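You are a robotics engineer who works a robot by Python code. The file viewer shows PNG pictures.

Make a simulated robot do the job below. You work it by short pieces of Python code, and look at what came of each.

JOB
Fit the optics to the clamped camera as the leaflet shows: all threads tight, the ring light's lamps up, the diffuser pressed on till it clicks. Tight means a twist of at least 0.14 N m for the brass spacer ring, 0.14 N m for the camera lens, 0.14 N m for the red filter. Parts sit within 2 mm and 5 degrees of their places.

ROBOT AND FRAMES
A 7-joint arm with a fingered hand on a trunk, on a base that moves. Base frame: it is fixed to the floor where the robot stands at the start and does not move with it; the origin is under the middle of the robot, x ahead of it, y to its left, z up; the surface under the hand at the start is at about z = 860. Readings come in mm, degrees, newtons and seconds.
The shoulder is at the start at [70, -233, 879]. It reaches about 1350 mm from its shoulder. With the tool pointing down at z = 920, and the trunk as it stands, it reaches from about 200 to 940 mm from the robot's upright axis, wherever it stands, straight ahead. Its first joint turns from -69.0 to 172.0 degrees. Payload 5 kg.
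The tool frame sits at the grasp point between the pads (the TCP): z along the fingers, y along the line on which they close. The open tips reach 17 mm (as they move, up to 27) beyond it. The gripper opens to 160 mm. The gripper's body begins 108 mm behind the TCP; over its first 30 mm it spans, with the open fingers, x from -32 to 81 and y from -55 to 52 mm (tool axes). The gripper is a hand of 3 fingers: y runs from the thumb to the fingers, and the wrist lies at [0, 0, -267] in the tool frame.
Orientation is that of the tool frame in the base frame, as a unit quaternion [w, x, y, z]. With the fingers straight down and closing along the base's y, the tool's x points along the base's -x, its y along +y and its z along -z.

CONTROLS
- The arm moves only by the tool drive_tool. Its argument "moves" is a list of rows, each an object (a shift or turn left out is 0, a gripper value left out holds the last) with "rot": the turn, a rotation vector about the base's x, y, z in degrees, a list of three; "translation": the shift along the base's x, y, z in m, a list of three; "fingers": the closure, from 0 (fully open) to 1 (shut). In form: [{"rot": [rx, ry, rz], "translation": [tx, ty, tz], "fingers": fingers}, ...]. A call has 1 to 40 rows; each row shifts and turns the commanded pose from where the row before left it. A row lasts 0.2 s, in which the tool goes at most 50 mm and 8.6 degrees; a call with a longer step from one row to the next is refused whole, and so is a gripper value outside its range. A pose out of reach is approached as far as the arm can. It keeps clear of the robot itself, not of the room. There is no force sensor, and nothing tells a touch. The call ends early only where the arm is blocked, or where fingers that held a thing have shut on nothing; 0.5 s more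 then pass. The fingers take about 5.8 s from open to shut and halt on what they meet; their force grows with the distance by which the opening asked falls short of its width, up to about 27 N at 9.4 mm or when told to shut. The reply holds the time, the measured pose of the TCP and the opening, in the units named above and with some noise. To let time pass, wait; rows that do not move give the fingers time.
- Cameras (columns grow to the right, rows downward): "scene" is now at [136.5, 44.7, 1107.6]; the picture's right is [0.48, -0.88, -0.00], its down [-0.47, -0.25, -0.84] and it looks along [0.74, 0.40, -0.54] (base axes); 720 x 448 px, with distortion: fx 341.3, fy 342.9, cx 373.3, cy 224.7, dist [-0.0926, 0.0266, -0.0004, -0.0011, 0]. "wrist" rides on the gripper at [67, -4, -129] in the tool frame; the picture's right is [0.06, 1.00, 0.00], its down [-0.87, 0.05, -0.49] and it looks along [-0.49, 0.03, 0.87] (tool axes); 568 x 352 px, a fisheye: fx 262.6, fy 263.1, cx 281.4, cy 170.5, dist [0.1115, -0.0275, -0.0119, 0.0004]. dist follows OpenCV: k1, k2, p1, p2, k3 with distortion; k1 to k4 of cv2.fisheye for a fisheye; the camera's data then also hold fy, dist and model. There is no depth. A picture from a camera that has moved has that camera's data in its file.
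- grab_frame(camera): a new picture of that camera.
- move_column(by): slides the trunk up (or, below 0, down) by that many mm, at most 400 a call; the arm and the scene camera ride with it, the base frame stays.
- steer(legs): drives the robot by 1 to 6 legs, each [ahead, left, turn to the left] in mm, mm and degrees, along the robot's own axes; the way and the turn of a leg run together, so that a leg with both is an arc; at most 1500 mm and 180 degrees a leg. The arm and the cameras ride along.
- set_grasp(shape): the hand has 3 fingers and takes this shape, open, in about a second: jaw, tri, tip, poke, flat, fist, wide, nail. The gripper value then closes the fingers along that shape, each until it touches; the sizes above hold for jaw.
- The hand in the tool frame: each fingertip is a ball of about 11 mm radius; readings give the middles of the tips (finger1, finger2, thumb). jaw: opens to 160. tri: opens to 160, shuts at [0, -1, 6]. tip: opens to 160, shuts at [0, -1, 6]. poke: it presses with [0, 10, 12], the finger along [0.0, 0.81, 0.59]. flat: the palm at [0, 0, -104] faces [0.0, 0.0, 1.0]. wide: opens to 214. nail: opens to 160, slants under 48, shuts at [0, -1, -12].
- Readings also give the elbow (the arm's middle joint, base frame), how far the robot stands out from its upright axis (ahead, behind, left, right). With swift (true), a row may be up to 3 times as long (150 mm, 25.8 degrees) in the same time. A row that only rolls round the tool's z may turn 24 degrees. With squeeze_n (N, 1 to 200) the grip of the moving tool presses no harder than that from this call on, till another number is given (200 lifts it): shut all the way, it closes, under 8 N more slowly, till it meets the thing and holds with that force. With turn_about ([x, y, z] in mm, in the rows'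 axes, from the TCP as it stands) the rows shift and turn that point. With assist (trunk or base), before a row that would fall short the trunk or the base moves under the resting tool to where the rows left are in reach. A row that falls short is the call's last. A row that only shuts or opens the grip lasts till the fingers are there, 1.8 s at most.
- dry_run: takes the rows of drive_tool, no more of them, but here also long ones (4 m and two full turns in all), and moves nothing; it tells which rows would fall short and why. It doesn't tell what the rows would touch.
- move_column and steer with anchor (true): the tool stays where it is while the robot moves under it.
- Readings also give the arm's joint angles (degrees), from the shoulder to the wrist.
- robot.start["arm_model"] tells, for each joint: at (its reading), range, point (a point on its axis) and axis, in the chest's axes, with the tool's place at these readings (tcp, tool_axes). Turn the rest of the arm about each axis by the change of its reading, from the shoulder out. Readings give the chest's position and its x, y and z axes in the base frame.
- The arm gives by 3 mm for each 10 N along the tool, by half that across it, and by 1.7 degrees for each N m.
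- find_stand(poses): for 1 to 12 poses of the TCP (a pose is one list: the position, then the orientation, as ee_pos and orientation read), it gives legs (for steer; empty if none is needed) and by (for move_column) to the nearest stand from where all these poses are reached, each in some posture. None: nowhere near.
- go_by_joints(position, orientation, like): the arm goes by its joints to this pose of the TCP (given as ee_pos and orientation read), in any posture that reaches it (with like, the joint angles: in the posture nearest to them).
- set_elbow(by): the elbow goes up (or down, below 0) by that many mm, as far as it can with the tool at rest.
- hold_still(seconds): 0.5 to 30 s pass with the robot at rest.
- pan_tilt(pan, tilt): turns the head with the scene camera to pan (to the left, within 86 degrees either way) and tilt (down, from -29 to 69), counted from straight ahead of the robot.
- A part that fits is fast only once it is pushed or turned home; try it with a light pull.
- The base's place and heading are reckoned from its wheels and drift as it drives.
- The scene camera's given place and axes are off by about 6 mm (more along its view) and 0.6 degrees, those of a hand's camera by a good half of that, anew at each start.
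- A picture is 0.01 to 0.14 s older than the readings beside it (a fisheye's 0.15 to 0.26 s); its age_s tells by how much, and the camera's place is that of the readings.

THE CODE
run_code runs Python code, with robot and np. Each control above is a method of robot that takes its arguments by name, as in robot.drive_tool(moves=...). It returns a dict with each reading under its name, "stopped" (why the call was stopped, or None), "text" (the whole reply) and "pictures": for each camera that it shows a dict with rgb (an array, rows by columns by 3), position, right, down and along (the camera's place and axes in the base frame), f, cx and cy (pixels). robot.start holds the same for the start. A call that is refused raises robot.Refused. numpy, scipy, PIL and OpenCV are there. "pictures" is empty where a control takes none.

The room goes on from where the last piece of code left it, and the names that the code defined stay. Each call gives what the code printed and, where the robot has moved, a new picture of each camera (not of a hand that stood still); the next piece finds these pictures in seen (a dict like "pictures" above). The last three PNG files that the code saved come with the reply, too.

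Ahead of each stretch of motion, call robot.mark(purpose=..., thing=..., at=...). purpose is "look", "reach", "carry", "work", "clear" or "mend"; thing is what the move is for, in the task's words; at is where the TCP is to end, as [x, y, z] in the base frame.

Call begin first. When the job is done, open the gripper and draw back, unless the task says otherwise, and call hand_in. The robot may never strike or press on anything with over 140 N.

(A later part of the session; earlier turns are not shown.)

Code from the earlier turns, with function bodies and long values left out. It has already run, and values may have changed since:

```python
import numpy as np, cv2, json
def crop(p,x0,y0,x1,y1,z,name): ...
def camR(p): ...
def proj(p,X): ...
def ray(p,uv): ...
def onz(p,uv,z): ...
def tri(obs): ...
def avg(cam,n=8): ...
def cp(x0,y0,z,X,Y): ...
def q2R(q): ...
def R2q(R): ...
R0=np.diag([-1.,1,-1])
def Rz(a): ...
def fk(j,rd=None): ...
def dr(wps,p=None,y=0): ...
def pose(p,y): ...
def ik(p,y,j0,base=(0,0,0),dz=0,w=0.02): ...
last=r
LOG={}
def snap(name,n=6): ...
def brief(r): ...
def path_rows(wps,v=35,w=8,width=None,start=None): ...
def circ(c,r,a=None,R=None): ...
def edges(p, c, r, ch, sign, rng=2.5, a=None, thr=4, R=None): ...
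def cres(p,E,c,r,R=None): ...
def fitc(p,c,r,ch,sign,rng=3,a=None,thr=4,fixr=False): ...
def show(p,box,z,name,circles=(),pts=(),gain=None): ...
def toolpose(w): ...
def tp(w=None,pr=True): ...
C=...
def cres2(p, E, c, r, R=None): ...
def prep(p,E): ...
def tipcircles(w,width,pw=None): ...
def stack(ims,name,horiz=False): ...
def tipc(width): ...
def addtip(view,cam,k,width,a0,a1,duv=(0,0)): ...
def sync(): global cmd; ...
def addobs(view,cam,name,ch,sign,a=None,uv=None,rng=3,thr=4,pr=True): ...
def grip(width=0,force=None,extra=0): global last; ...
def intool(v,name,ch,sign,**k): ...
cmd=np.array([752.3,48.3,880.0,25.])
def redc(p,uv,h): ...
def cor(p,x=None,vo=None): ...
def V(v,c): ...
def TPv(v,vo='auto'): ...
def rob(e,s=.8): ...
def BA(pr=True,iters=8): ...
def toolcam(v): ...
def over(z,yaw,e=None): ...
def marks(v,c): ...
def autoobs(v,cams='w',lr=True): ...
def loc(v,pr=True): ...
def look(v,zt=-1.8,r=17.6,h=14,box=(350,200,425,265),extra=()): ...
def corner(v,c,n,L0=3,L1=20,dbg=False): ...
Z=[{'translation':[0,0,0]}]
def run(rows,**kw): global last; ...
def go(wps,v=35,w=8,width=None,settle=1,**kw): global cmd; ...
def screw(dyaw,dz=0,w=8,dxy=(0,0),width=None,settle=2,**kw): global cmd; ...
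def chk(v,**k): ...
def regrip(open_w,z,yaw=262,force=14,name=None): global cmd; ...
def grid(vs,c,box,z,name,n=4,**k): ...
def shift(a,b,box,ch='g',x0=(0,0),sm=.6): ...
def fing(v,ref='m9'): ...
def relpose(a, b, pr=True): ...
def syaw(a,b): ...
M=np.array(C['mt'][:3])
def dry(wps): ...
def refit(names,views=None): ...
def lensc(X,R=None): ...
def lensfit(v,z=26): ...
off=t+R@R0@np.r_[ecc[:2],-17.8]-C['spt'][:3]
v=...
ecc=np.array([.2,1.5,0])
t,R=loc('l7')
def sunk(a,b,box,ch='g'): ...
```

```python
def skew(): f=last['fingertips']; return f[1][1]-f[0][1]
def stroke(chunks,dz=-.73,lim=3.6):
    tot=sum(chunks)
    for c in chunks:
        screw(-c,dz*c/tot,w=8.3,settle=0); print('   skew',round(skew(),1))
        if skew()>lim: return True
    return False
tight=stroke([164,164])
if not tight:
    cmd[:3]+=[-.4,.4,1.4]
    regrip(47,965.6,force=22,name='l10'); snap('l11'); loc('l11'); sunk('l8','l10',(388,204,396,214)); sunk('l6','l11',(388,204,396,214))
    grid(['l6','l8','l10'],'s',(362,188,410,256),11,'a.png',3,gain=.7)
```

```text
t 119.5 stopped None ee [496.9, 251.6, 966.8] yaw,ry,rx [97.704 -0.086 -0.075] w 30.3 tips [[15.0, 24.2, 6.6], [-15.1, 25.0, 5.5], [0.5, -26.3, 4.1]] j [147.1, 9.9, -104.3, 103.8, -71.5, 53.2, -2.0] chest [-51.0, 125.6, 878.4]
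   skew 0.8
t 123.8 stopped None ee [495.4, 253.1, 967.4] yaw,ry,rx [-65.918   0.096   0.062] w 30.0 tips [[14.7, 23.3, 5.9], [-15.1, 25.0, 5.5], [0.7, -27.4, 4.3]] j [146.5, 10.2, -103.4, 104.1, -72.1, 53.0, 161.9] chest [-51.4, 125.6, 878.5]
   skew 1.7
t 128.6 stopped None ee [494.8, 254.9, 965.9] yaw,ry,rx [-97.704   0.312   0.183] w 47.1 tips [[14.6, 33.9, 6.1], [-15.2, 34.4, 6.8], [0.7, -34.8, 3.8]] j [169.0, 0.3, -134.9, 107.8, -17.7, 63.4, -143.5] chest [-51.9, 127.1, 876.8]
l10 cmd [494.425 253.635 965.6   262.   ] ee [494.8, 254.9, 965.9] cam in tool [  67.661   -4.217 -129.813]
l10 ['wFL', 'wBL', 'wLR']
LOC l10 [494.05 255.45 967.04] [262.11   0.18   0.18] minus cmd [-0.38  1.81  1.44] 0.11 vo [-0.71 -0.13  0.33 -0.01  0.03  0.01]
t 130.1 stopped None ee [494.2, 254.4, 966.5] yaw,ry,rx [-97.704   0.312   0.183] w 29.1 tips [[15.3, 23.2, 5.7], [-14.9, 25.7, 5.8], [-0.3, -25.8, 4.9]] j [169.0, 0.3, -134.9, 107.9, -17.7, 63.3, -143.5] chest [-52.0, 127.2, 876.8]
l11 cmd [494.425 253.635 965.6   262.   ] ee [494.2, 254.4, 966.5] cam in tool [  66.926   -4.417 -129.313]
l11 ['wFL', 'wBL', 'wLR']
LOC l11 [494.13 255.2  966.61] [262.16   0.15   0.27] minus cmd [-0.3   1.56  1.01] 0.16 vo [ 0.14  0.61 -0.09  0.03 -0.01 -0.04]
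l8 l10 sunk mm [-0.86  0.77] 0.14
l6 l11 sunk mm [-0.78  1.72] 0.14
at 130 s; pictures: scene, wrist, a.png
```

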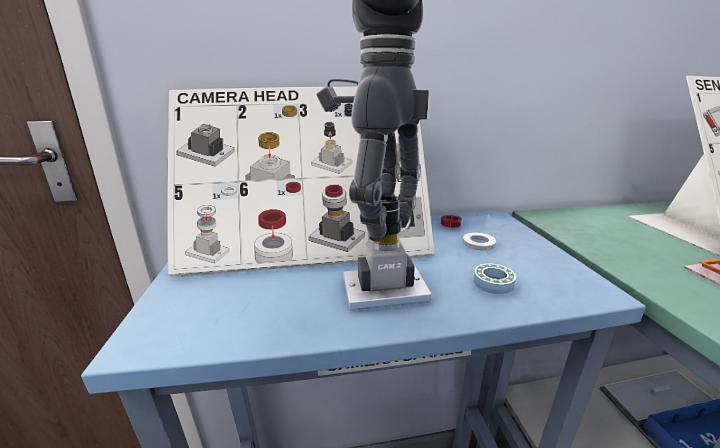

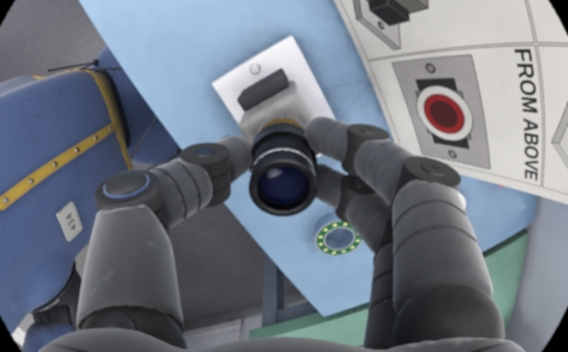

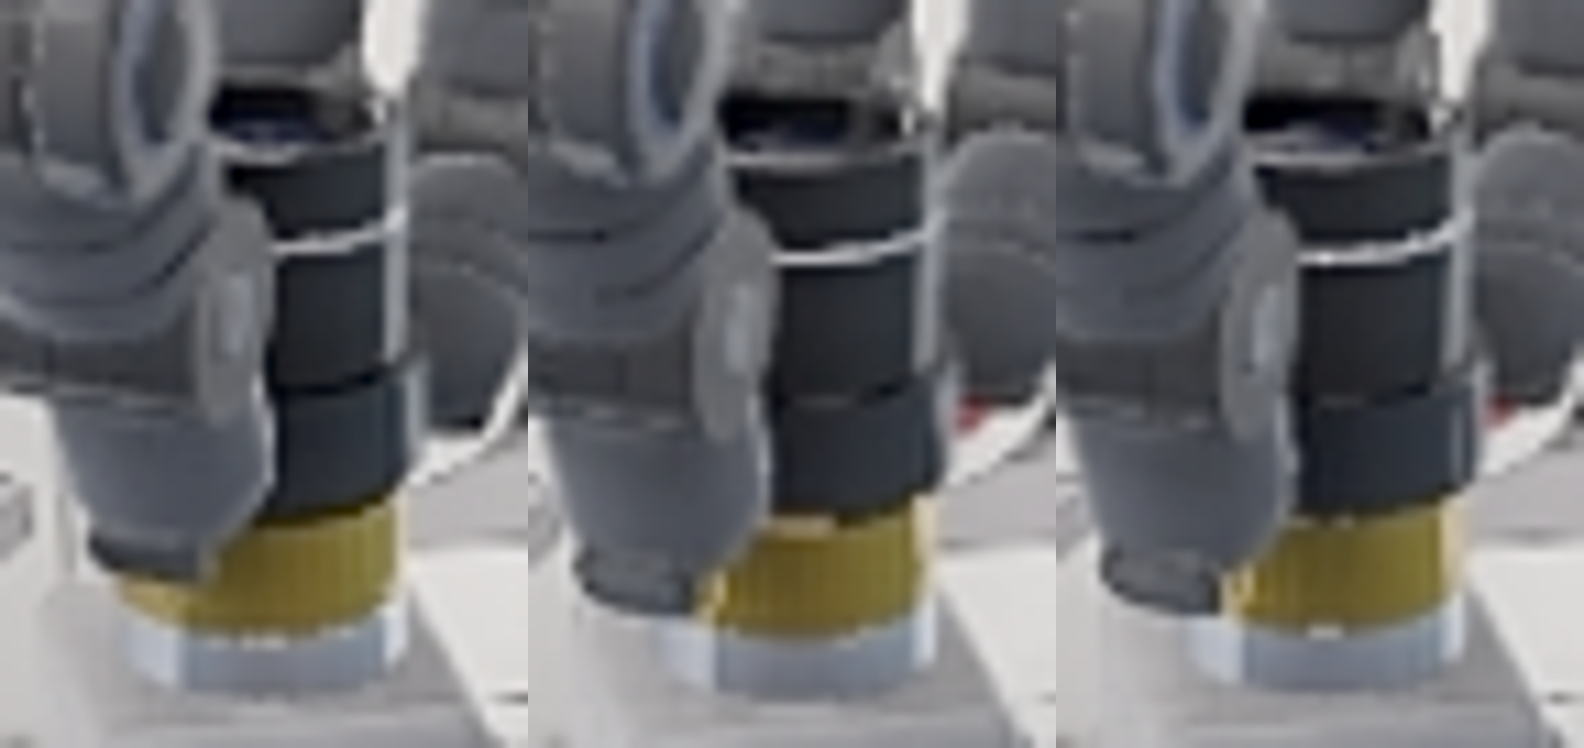

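```python
cmd[:3]+=[-.3,1.4,1.]
screw(-49,-.2,dxy=(.3,-1.4),w=8.3,settle=0); print(skew())
tight=skew()>4 or stroke([41,41,41,41,41,41,33],dz=-.65,lim=3.8)
print(tight,cmd)
if tight:
    run(Z*1); tp(); snap('l12'); loc('l12'); grid(['l11','l12'],'w',(200,100,370,230),4.5,'a.png',3,gain=.7)
```

```text
t 131.6 stopped None ee [496.9, 254.6, 966.8] yaw,ry,rx [-147.117   -0.09     0.505] w 29.0 tips [[15.3, 23.2, 5.7], [-15.4, 25.3, 5.2], [-0.3, -25.8, 4.9]] j [154.4, 8.5, -113.7, 105.8, -56.3, 57.1, -111.0] chest [-51.2, 126.6, 877.4]
2.1000000000000014
t 132.9 stopped None ee [499.4, 252.4, 965.7] yaw,ry,rx [172.09   -0.138   0.335] w 28.7 tips [[15.3, 23.2, 5.7], [-15.4, 25.3, 5.2], [-0.3, -25.8, 4.9]] j [150.1, 9.5, -108.3, 104.8, -65.1, 54.8, -73.7] chest [-51.1, 126.1, 877.4]
   skew 2.1
t 134.5 stopped None ee [498.3, 251.4, 965.9] yaw,ry,rx [131.074  -0.209  -0.095] w 28.7 tips [[15.3, 23.2, 5.7], [-15.4, 25.3, 5.2], [-0.3, -25.8, 4.9]] j [147.7, 10.0, -105.1, 104.2, -70.1, 53.4, -34.6] chest [-50.2, 125.9, 878.3]
   skew 2.1
t 135.9 stopped None ee [498.0, 250.6, 965.6] yaw,ry,rx [90.162 -0.243  0.081] w 28.3 tips [[15.3, 23.2, 5.7], [-15.4, 25.3, 5.2], [-0.3, -25.8, 4.9]] j [148.4, 9.9, -106.1, 104.4, -68.7, 53.9, 6.7] chest [-50.7, 125.5, 878.8]
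   skew 2.1
t 137.3 stopped None ee [498.7, 249.9, 965.8] yaw,ry,rx [49.03   0.057 -0.152] w 27.9 tips [[15.3, 23.2, 5.7], [-15.4, 25.3, 5.2], [-0.3, -25.8, 4.9]] j [147.1, 10.1, -104.4, 104.1, -71.4, 53.3, 46.7] chest [-50.6, 125.4, 878.8]
   skew 2.1
t 138.6 stopped None ee [495.7, 249.8, 966.1] yaw,ry,rx [ 8.147  0.09  -0.351] w 27.7 tips [[15.3, 23.2, 5.7], [-15.4, 25.3, 5.2], [-0.3, -25.8, 4.9]] j [147.9, 9.9, -105.4, 104.4, -69.9, 53.9, 88.4] chest [-51.4, 125.9, 878.7]
   skew 2.1
t 140.0 stopped None ee [495.3, 250.7, 966.4] yaw,ry,rx [-32.993   0.33    0.098] w 27.6 tips [[15.3, 23.2, 5.7], [-15.4, 25.3, 5.2], [-0.3, -25.8, 4.9]] j [147.2, 10.2, -104.5, 104.4, -70.6, 53.5, 129.4] chest [-51.6, 126.4, 878.8]
   skew 2.1
t 141.1 stopped None ee [493.5, 253.3, 966.3] yaw,ry,rx [-65.76    0.226   0.283] w 27.6 tips [[15.3, 23.2, 5.7], [-15.4, 25.3, 5.2], [-0.3, -25.8, 4.9]] j [146.7, 10.3, -103.8, 104.3, -71.4, 53.3, 162.0] chest [-51.1, 127.5, 878.7]
   skew 2.1
False [494.431 252.8   965.75  -66.   ]
at 141 s; pictures: scene, wrist
```

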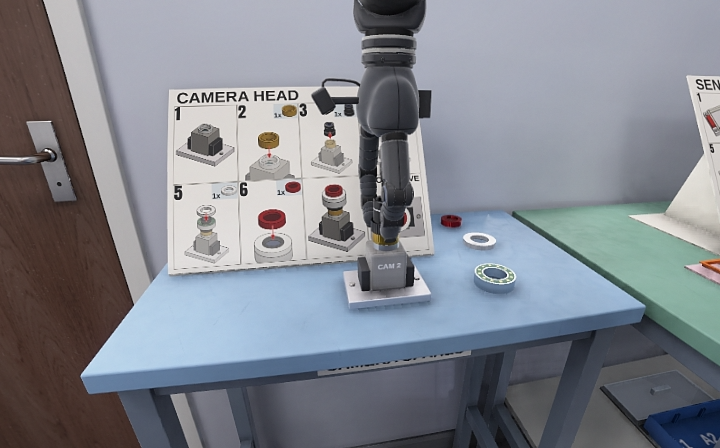

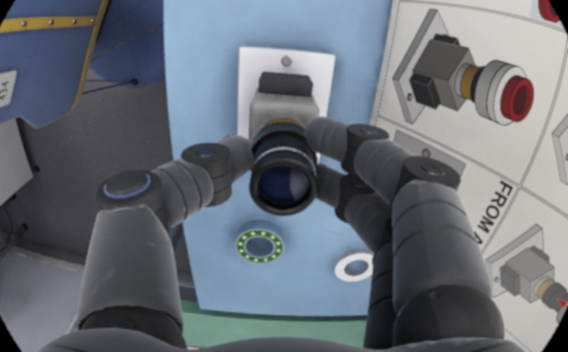

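```python
regrip(47,964.8,yaw=160,force=22,name='l13'); snap('l14'); t,R=loc('l14'); sk0=skew()
off=t-cmd[:3]; cmd[:2]+=off[:2]*.7
screw(-49,-.1,dxy=-off[:2]*.7,w=8.3,settle=0); print(skew())
tight=skew()>max(sk0,1)+2 or stroke([25]*7,dz=-.2,lim=max(sk0,1)+2)
print(tight,cmd)
run(Z*1); tp(); snap('l15'); loc('l15'); grid(['l14','l15'],'w',(200,100,370,230),4.5,'a.png',3,gain=.7)
```

```text
t 145.2 stopped None ee [498.3, 252.1, 965.6] yaw,ry,rx [160.19   -0.093  -0.133] w 46.5 tips [[15.4, 34.2, 6.0], [-14.8, 35.1, 6.8], [-0.1, -36.9, 4.6]] j [167.7, 0.9, -133.2, 107.6, -22.0, 62.9, -43.8] chest [-51.5, 127.5, 879.1]
l13 cmd [496.583 254.569 964.8   160.   ] ee [498.3, 252.1, 965.6] cam in tool [  65.325   -6.635 -127.96 ]
l13 ['wFR', 'wBL', 'wBR']
LOC l13 [497.13 254.38 965.28] [160.19  -0.07  -0.27] minus cmd [ 0.55 -0.19  0.48] 0.19 vo [-0.43 -0.46  0.74 -0.01  0.02  0.04]
t 146.7 stopped None ee [498.5, 252.5, 965.3] yaw,ry,rx [160.19   -0.093  -0.133] w 27.7 tips [[14.8, 24.4, 6.0], [-15.1, 26.4, 7.0], [0.0, -26.2, 4.9]] j [167.7, 0.9, -133.2, 107.6, -22.0, 62.9, -43.7] chest [-51.4, 127.7, 879.0]
l14 cmd [496.583 254.569 964.8   160.   ] ee [498.5, 252.5, 965.3] cam in tool [  65.299   -6.413 -128.06 ]
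l14 ['wFR', 'wBL', 'wBR']
LOC l14 [498.17 254.56 965.07] [160.07  -0.11  -0.27] minus cmd [ 1.59 -0.01  0.27] 0.07 vo [ 0.38 -0.61  0.78 -0.02 -0.01  0.01]
t 148.3 stopped None ee [498.5, 252.5, 964.7] yaw,ry,rx [111.095  -0.159   0.03 ] w 27.8 tips [[14.7, 23.1, 6.3], [-14.7, 23.7, 6.2], [0.0, -26.2, 4.9]] j [154.6, 8.3, -114.2, 105.7, -56.3, 57.4, -9.7] chest [-51.3, 126.3, 877.9]
0.5999999999999979
t 149.4 stopped None ee [498.8, 251.3, 963.1] yaw,ry,rx [86.028 -0.011  0.324] w 27.8 tips [[14.7, 23.1, 6.3], [-15.4, 25.7, 6.0], [0.0, -26.2, 4.9]] j [152.0, 9.3, -110.9, 105.4, -61.3, 56.0, 13.6] chest [-51.6, 126.3, 878.0]
   skew 2.6
t 150.5 stopped None ee [497.9, 249.7, 964.1] yaw,ry,rx [61.594 -0.197  0.117] w 27.7 tips [[14.7, 23.1, 6.3], [-14.9, 23.7, 5.8], [0.0, -26.2, 4.9]] j [149.8, 9.8, -107.8, 105.1, -65.9, 54.6, 36.5] chest [-51.2, 126.3, 878.3]
   skew 0.6
t 151.6 stopped None ee [493.1, 247.4, 964.2] yaw,ry,rx [36.942  0.326  0.253] w 27.7 tips [[15.1, 18.3, 4.9], [-15.2, 27.2, 7.5], [0.1, -25.2, 5.0]] j [147.6, 10.4, -105.1, 104.8, -69.8, 53.7, 59.9] chest [-52.3, 125.7, 878.1]
   skew 8.9
True [496.602 251.897 964.614  36.   ]
t 151.9 stopped None ee [493.2, 247.4, 964.2] yaw,ry,rx [36.978  0.29   0.145] w 27.7 tips [[15.1, 18.3, 4.9], [-15.2, 27.2, 7.5], [0.1, -25.2, 5.0]] j [147.6, 10.3, -105.1, 104.8, -69.8, 53.8, 59.8] chest [-52.3, 125.7, 878.1]
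tool [493.04 248.08 966.05] yaw,ry,rx [36.957  0.396  0.002] | minus cmd [-3.56 -3.82  1.44] 0.957
l15 cmd [496.602 251.897 964.614  36.   ] ee [493.2, 247.4, 964.2] cam in tool [  66.339   -3.211 -131.051]
l15 ['wFL', 'wFR', 'wLR']
LOC l15 [492.7  248.71 964.99] [36.89  0.43  0.04] minus cmd [-3.9  -3.19  0.38] 0.89 vo [-0.31  0.6  -1.06  0.04  0.03 -0.06]
at 152 s; pictures: scene, wrist, a.png
```

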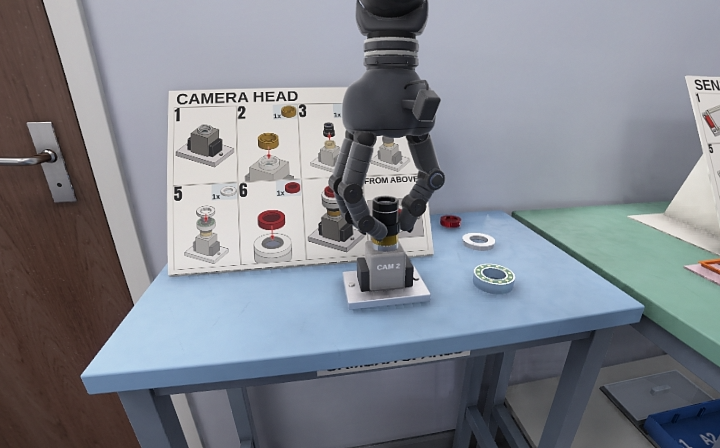

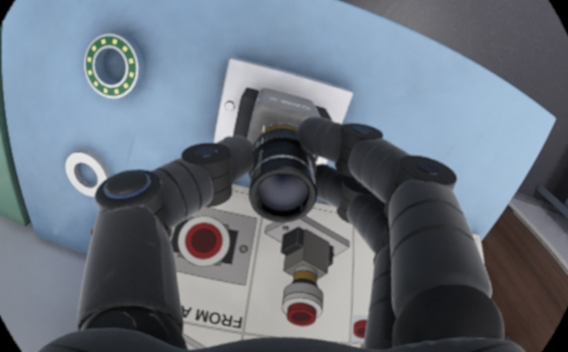

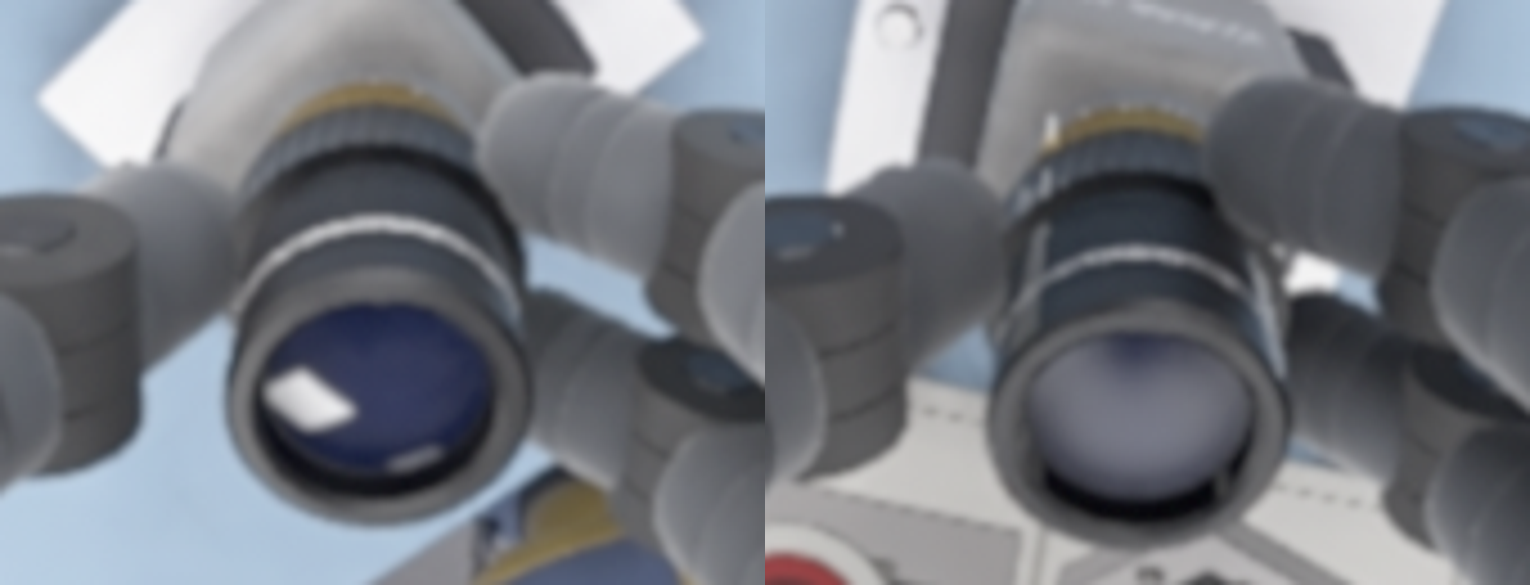

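```python
robot.mark(purpose='clear',thing='camera lens',at=[496,252,1020])
grip(46,extra=1); tp(); snap('l16'); loc('l16'); relpose('l15','l16'); syaw('l15','l16')
cmd[:3]=.5*(cmd[:3]+TPv('l16')[0])
RL=np.array(C['rl'][:3]); ecc=np.array([0.1,1.0,0]); g=np.r_[(RL-Rz(22)@ecc)[:2],879.2,22]
wps=[np.r_[cmd[:2],1018,34],(525,175,1015,28),g+[0,0,70,0],g+[0,0,25,0]]
if dry(wps+[g]):
    robot.mark(purpose='reach',thing='ring light',at=[float(x) for x in g[:3]])
    go(wps,v=26,width=74,settle=2); tp(); snap('r1'); loc('r1')
    o=addobs('r1','w','rl','r',-1,rng=2); o2=addobs('r1','w','rli','r',1,rng=2)
    show(V('r1','w'),(190,70,380,210),7,'a.png',circles=[(C[n][:3],C[n][3]) for n in('rl','rli')],pts=[o[2],o2[2]])
    show(V('r1','s'),(355,185,420,260),13,'b.png',circles=lensc(M+[0,0,55.2]),gain=.7)
```

```text
t 153.3 stopped None ee [496.5, 251.8, 963.6] yaw,ry,rx [36.362  0.18   0.182] w 46.0 tips [[14.6, 34.3, 6.1], [-15.6, 33.4, 6.1], [0.1, -34.8, 4.3]] j [147.6, 10.2, -105.1, 104.6, -69.8, 53.7, 60.4] chest [-51.4, 126.1, 878.3]
tool [494.51 251.39 964.78] yaw,ry,rx [36.291  0.323  0.091] | minus cmd [-2.09 -0.51  0.16] 0.291
l16 cmd [496.602 251.897 964.614  36.   ] ee [496.5, 251.8, 963.6] cam in tool [  68.475   -3.089 -130.37 ]
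l16 ['wFL', 'wFR', 'wLR']
LOC l16 [494.72 251.41 964.97] [36.25  0.32  0.11] minus cmd [-1.88 -0.49  0.36] 0.25 vo [ 0.16  0.02  0.17  0.02 -0.01 -0.04]
l15 -> l16 11475 dp [1.95 2.68 0.14] drot [ 0.064 -0.145 -0.555] res 0.091
scene shift near/far [0.55 0.12] [ 0.15 -0.42] given rot [-0.053  0.041  0.005]
every row is in reach
t 156.4 stopped None ee [551.3, 100.9, 903.2] yaw,ry,rx [22.26   0.225 -0.044] w 73.3 tips [[15.0, 47.4, 6.2], [-15.1, 47.6, 6.5], [0.8, -48.7, 5.3]] j [147.2, 21.6, -116.1, 112.4, -67.4, 47.6, 65.8] chest [-50.8, 125.1, 879.3]
tool [551.2  102.12 904.01] yaw,ry,rx [22.264  0.348  0.146] | minus cmd [-0.76  0.45 -0.19] 0.264
r1 cmd [551.964 101.665 904.2    22.   ] ee [551.3, 100.9, 903.2] cam in tool [  66.536   -3.345 -129.842]
r1 ['wFL', 'wFR']
LOC r1 [550.36 102.23 903.3 ] [22.3   0.35  0.1 ] minus cmd [-1.6   0.57 -0.9 ] 0.3 vo [-0.81  0.18 -0.69 -0.04  0.01  0.04]
r1 w rl [553.066 103.106 876.487] 29.29 72 0.09
r1 w rli [552.89  103.053 876.48 ] 16.48 72 0.09
at 156 s; pictures: scene, wrist, a.png, b.png
```

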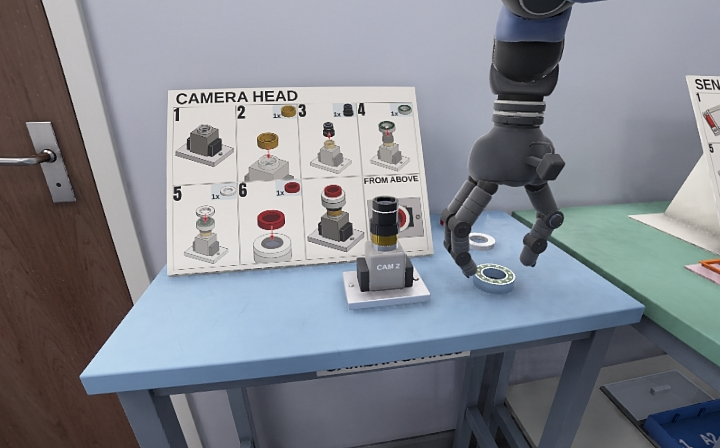

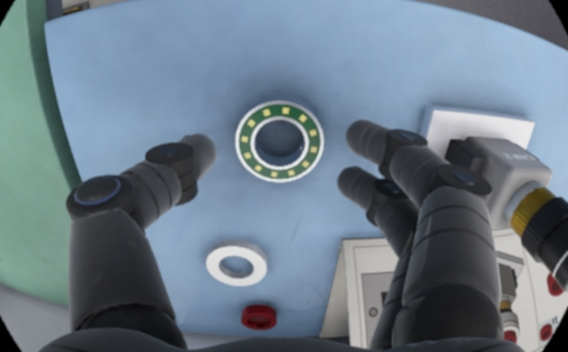

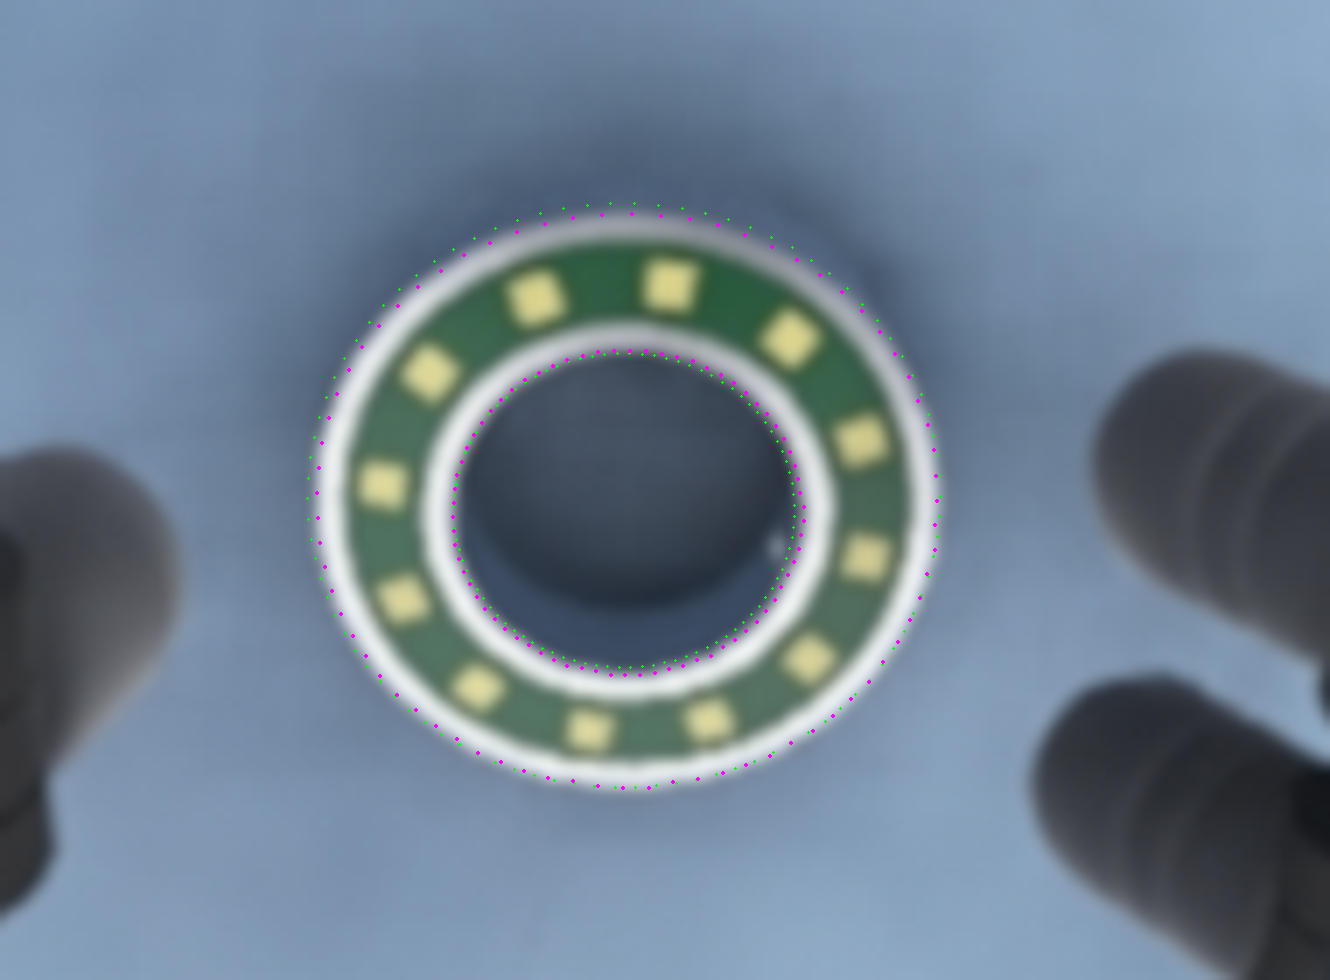

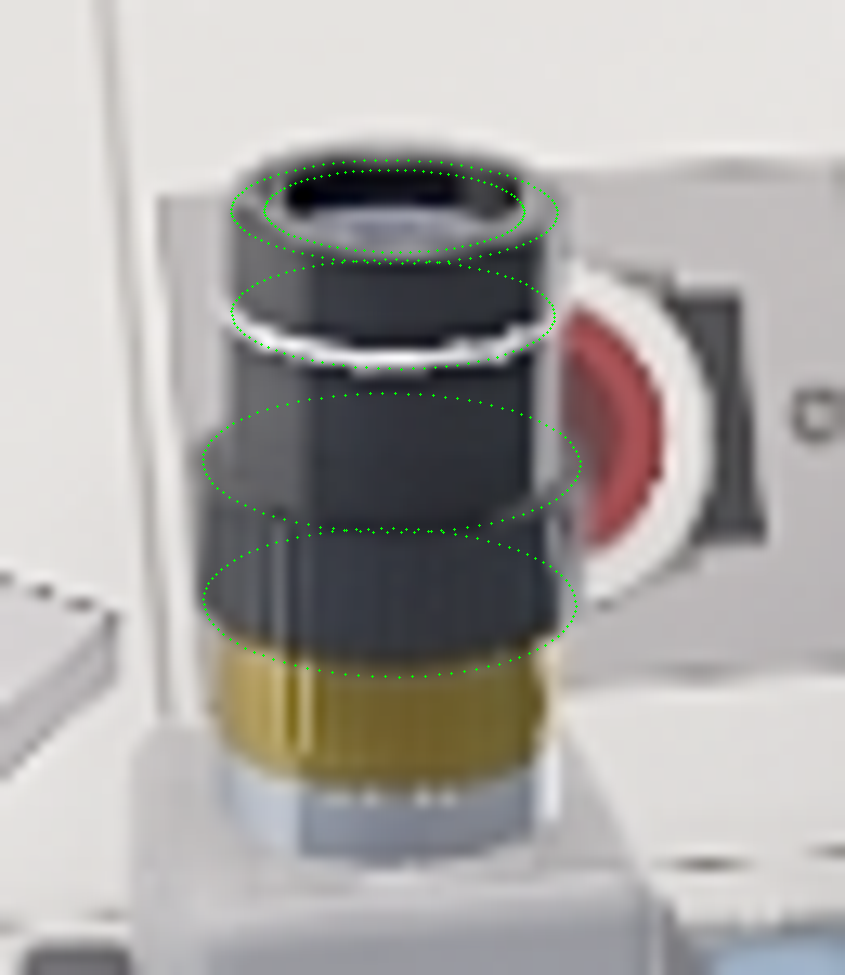

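```python
def ringfit(v,z,pr=True):
    q=toolcam(v); o=fitc(q,[0,1,z],29.2,'r',-1,a=np.r_[np.arange(-60,40,4),np.arange(135,250,4)],rng=4.5); o1=fitc(q,o[0],16.5,'r',1,rng=2)
    if pr: print(v,'outer',o[0],round(o[1],2),'inner',o1[0],round(o1[1],2))
    return o,o1
t,R=TPv('r1'); o,o1=ringfit('r1',RL[2]-t[2]); c=t+R@R0@o1[0]; print(c)
cmd[:3]=t; g=np.r_[(c-Rz(22)@ecc)[:2],879.6,22]
go([g+[0,0,10,0],g],v=10,width=70,settle=2); tp(); snap('r2'); t,R=loc('r2'); o,o1=ringfit('r2',RL[2]-t[2])
show(V('r2','s'),(440,230,550,305),11,'b.png',gain=.7);
```

```text
r1 outer [  1.947   0.025 -26.81 ] 29.2 inner [  1.733   0.084 -26.81 ] 16.42
[551.767 103.018 876.479]
t 157.7 stopped None ee [554.2, 100.8, 880.9] yaw,ry,rx [22.26   0.135  0.09 ] w 70.0 tips [[14.3, 45.3, 6.4], [-15.4, 44.2, 5.7], [0.9, -46.0, 4.8]] j [145.4, 22.0, -116.0, 113.6, -66.7, 45.2, 67.0] chest [-50.8, 125.1, 879.3]
tool [551.59 101.78 880.9 ] yaw,ry,rx [22.288  0.348  0.119] | minus cmd [-0.46 -0.27  1.3 ] 0.288
r2 cmd [552.049 102.053 879.6    22.   ] ee [554.2, 100.8, 880.9] cam in tool [  68.619   -2.38  -129.198]
r2 ['wFL', 'wFR']
LOC r2 [553.08 101.64 880.06] [22.26  0.3   0.08] minus cmd [ 1.03 -0.42  0.46] 0.26 vo [ 1.37 -0.02 -0.86 -0.04 -0.05 -0.03]
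r2 outer [-0.535  1.894 -3.576] 29.14 inner [-0.759  1.907 -3.576] 16.48
at 158 s; pictures: scene, wrist, b.png
```

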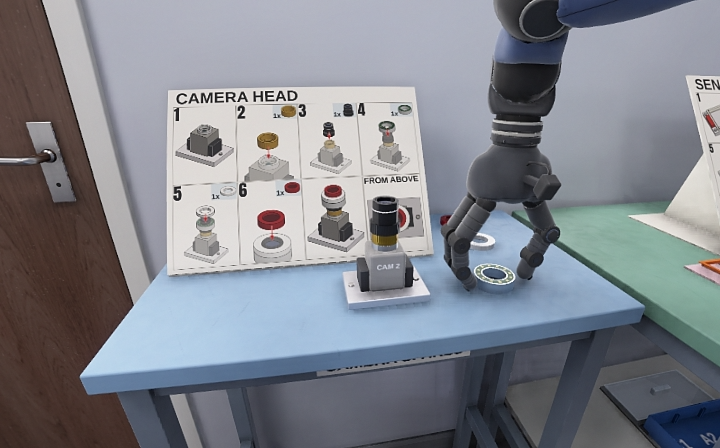

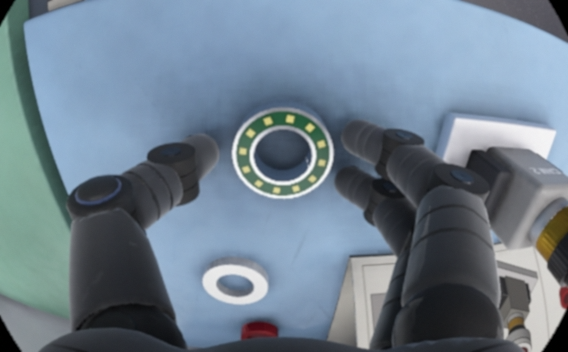

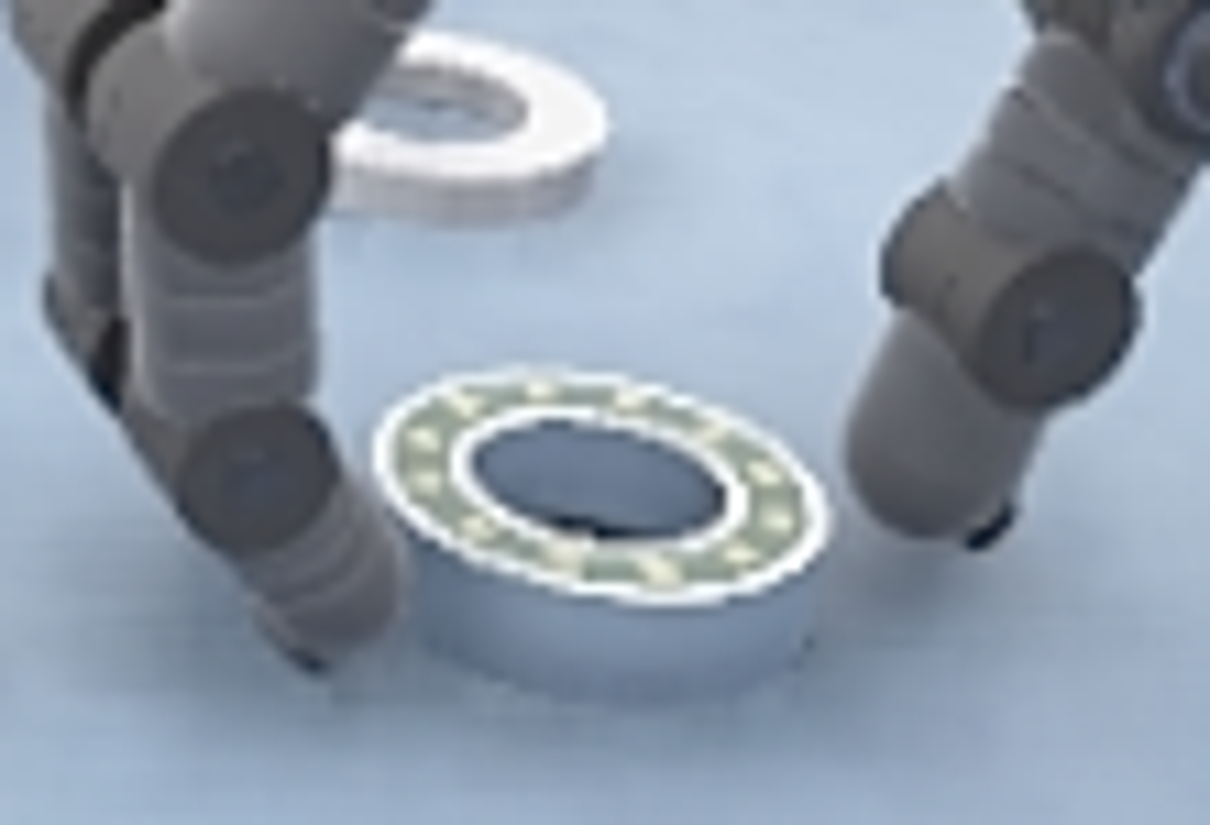

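```python
cmd[:3]=TPv('r2')[0]
d=Rz(22)@np.array([-.7,.9,-1.0]); cmd[:3]+=d
run([{'translation':list(d/1000)},{'fingers':1.0}]+Z,squeeze_n=12); tp(); snap('r3'); t,R=loc('r3'); o,o1=ringfit('r3',RL[2]-t[2])
zr=RL[2]-t[2]; LT=M+[0,0,56.2]
if 45<last['gripper_width']<60 and np.linalg.norm(o1[0][:2]-ecc[:2])<2:
    wps=[cmd+[0,0,60,0],(535,150,1022,18),over(1030,15),over(1018,15)]
    if dry(wps):
        robot.mark(purpose='carry',thing='ring light',at=[496,252,984])
        go(wps,v=22,settle=2); tp(); snap('r4'); t,R=loc('r4'); o,o1=ringfit('r4',zr)
        c=t+R@R0@o1[0]
        show(V('r4','w'),(200,90,370,215),7,'a.png',circles=[(LT,16.2),(LT,12.6)],gain=.6)
        show(V('r4','s'),(335,150,435,250),11,'b.png',circles=[(LT,16.2),(c,29,R),(c+R[:,2]*15,29,R)],gain=.7)
```

```text
t 159.4 stopped None ee [552.8, 100.4, 878.6] yaw,ry,rx [22.26   0.135  0.09 ] w 49.5 tips [[15.4, 36.7, 7.0], [-14.7, 36.3, 7.0], [-0.2, -35.5, 4.8]] j [145.3, 22.0, -115.9, 113.8, -66.6, 45.1, 67.3] chest [-50.7, 125.1, 879.3]
tool [552.42 101.32 879.19] yaw,ry,rx [22.293  0.248  0.09 ] | minus cmd [ 0.32 -0.89  0.12] 0.293
r3 cmd [552.093 102.208 879.062  22.   ] ee [552.8, 100.4, 878.6] cam in tool [  66.769   -3.136 -129.703]
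r3 ['wFL', 'wFR']
LOC r3 [552.17 102.09 879.23] [22.31  0.24  0.09] minus cmd [ 0.08 -0.12  0.16] 0.31 vo [-0.25  0.76  0.04 -0.   -0.    0.01]
r3 outer [-0.045  1.629 -2.739] 29.17 inner [-0.256  1.651 -2.739] 16.5
every row is in reach
t 162.9 stopped None ee [497.2, 249.6, 1018.5] yaw,ry,rx [15.401  0.273  0.31 ] w 49.1 tips [[15.4, 36.7, 7.0], [-15.1, 35.6, 6.1], [-0.2, -35.5, 4.8]] j [153.4, 8.6, -109.3, 99.9, -69.3, 60.3, 76.6] chest [-51.2, 126.0, 878.9]
tool [ 495.04  250.52 1018.7 ] yaw,ry,rx [15.342  0.403  0.371] | minus cmd [-1.   -1.71  0.7 ] 0.342
r4 cmd [ 496.045  252.236 1018.      15.   ] ee [497.2, 249.6, 1018.5] cam in tool [  68.592   -2.68  -129.304]
r4 ['wFL', 'wFR', 'wLR']
LOC r4 [ 496.37  250.66 1018.92] [15.32  0.34  0.39] minus cmd [ 0.32 -1.58  0.92] 0.32 vo [ 1.17  0.13  0.14  0.01 -0.06 -0.02]
r4 outer [ 0.039  1.787 -2.739] 29.14 inner [-0.207  1.779 -2.739] 16.48
at 163 s; pictures: scene, wrist, a.png, b.png
```

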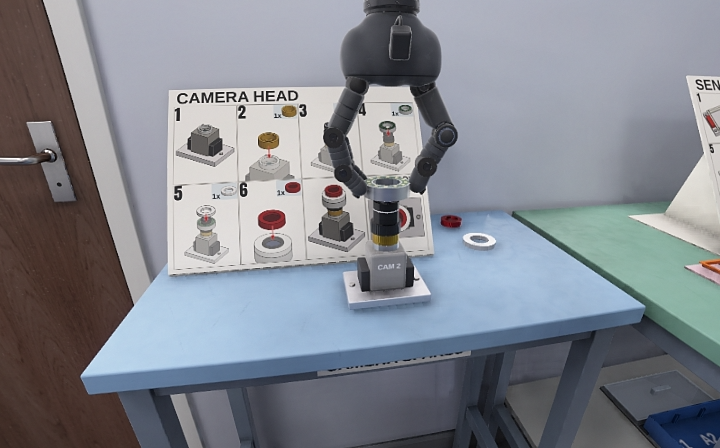

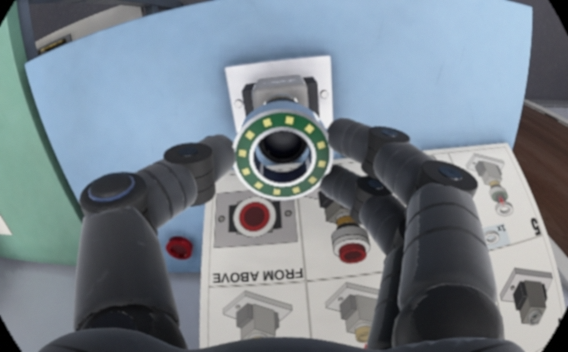

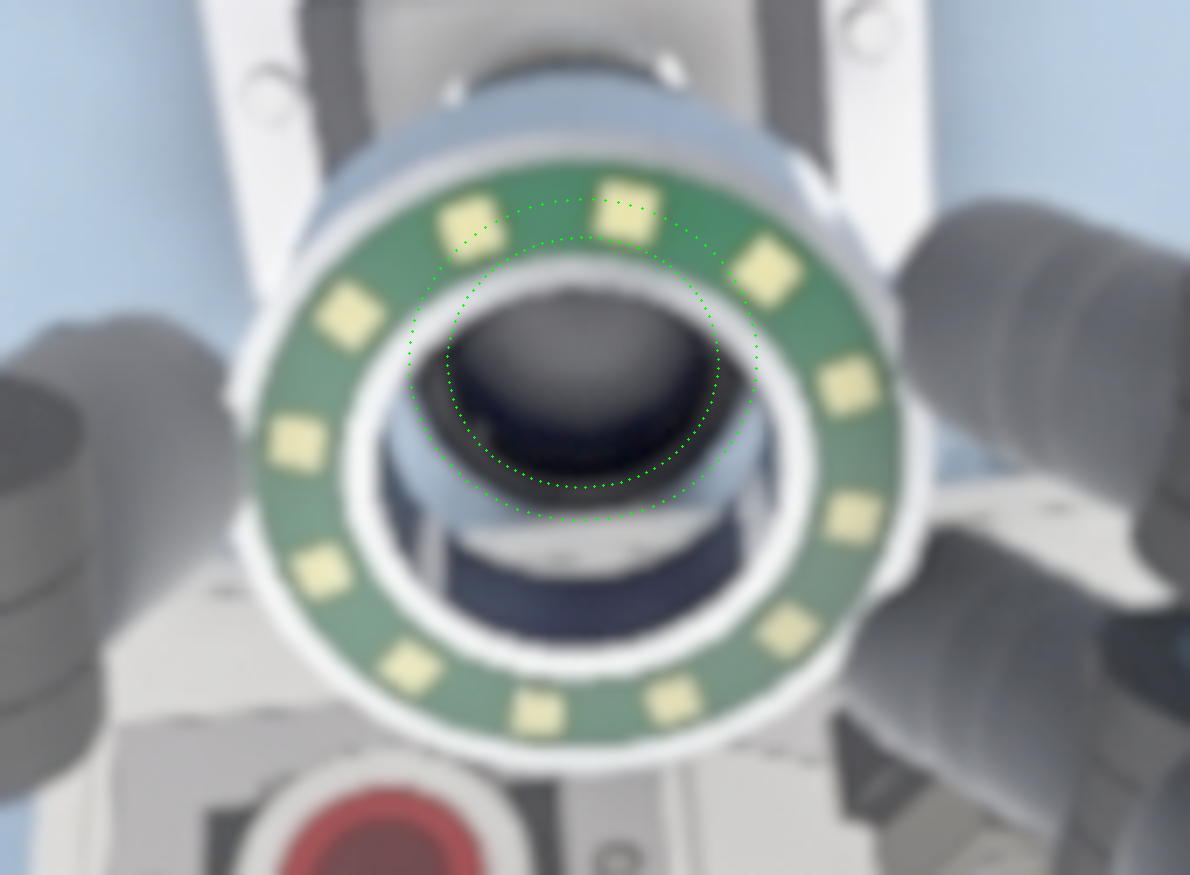

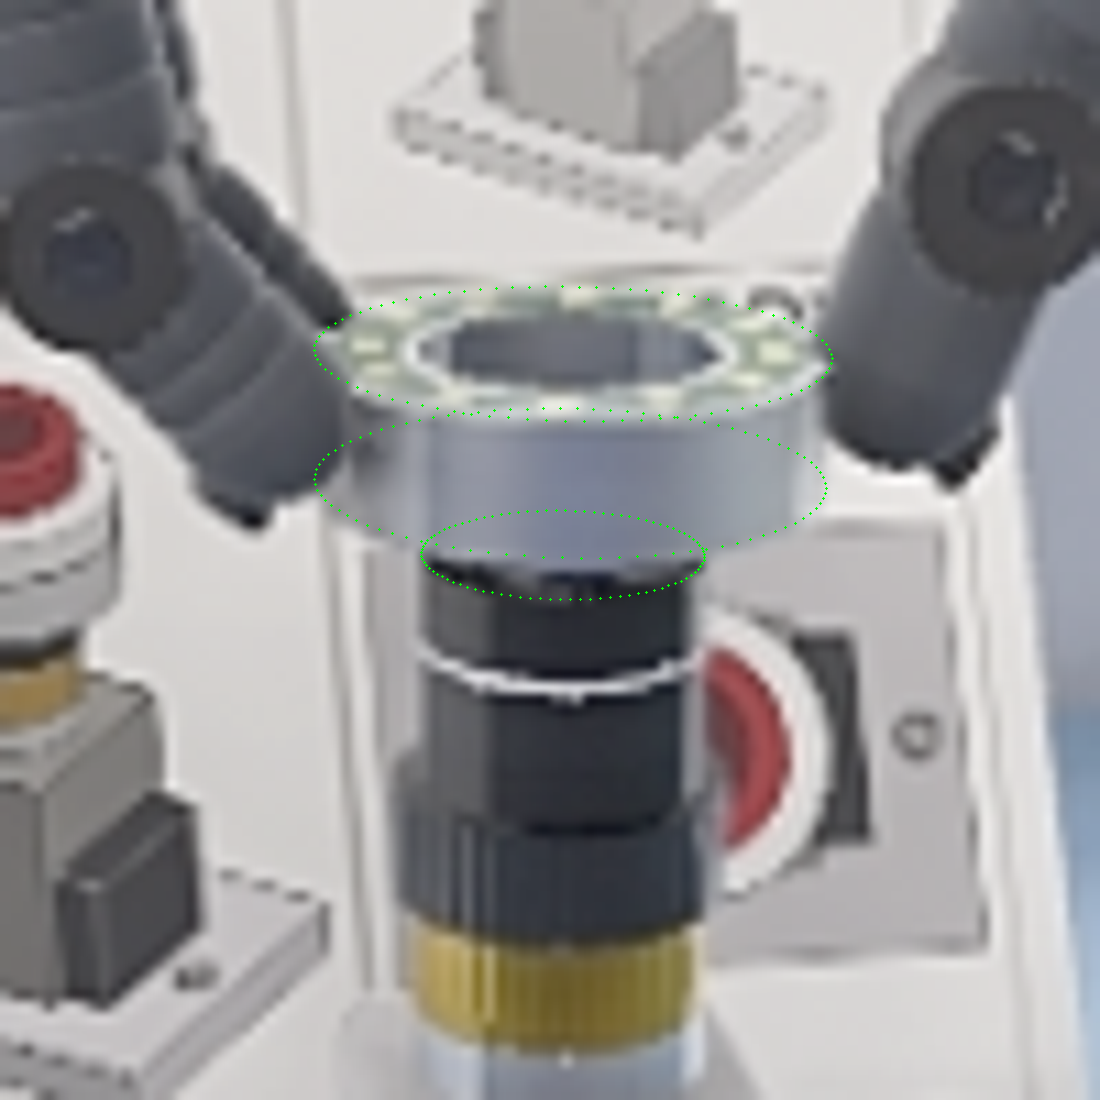

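```python
LT=M+[0,0,55.2]; ecc=np.array([-.1,1.75,0])
def relfit(v,zb,rb=16.6):
    t,R=TPv(v); q=toolcam(v); c0=R0@R.T@(LT-t)
    a=fitc(q,c0,16.0,'g',1,a=np.arange(-65,66,3),rng=2,fixr=True); a2=fitc(q,c0,12.5,'r',1,a=np.arange(-90,91,3),rng=2,thr=2,fixr=True)
    print(v,'lens by pose',c0,'outer',a[0],'inner',a2[0]); return a,a2
relfit('r4',-17.7)
b=fitc(toolcam('r4'),[0,1.7,-17.7],16.6,'g',-1,a=np.r_[np.arange(-80,-55,3),np.arange(-40,40,3),np.arange(62,85,3)],rng=2); print('ring lower rim',b[0],b[1])
cmd[:3]=TPv('r4')[0]
go([over(1014,15),over(1011,15)],v=4,settle=2); snap('r5'); t,R=loc('r5'); a,a2=relfit('r5',-17.7); ringfit('r5',zr)
show(V('r5','w'),(225,105,340,205),10,'a.png',pts=[a[2],a2[2]],gain=.5)
show(V('r5','s'),(335,150,435,250),11,'b.png',gain=.7);
```

```text
r4 lens by pose [  0.322   2.381 -27.821] outer [  0.527   2.103 -27.821] inner [  0.37    2.088 -27.821]
ring lower rim [  0.666   1.616 -17.7  ] 16.85661062701151
t 164.2 stopped None ee [497.4, 251.6, 1010.0] yaw,ry,rx [15.287  0.273  0.31 ] w 49.1 tips [[15.4, 36.7, 7.0], [-15.1, 35.6, 6.1], [-0.2, -35.5, 4.8]] j [152.6, 8.7, -108.8, 100.5, -69.0, 59.4, 77.5] chest [-51.1, 126.1, 878.9]
r5 cmd [ 496.432  251.563 1011.      15.   ] ee [497.4, 251.6, 1010.0] cam in tool [  67.009   -2.724 -129.909]
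r5 ['wFL', 'wFR', 'wLR']
LOC r5 [ 496.99  252.66 1010.49] [15.23  0.4   0.3 ] minus cmd [ 0.56  1.1  -0.51] 0.23 vo [ 0.2  -0.08 -0.28  0.01 -0.01 -0.02]
r5 lens by pose [ -0.812   0.705 -19.388] outer [ -0.145   0.9   -19.388] inner [ -0.502   1.024 -19.388]
r5 outer [ 0.034  1.761 -2.739] 29.12 inner [-0.183  1.823 -2.739] 16.44
at 164 s; pictures: scene, wrist, a.png, b.png
```

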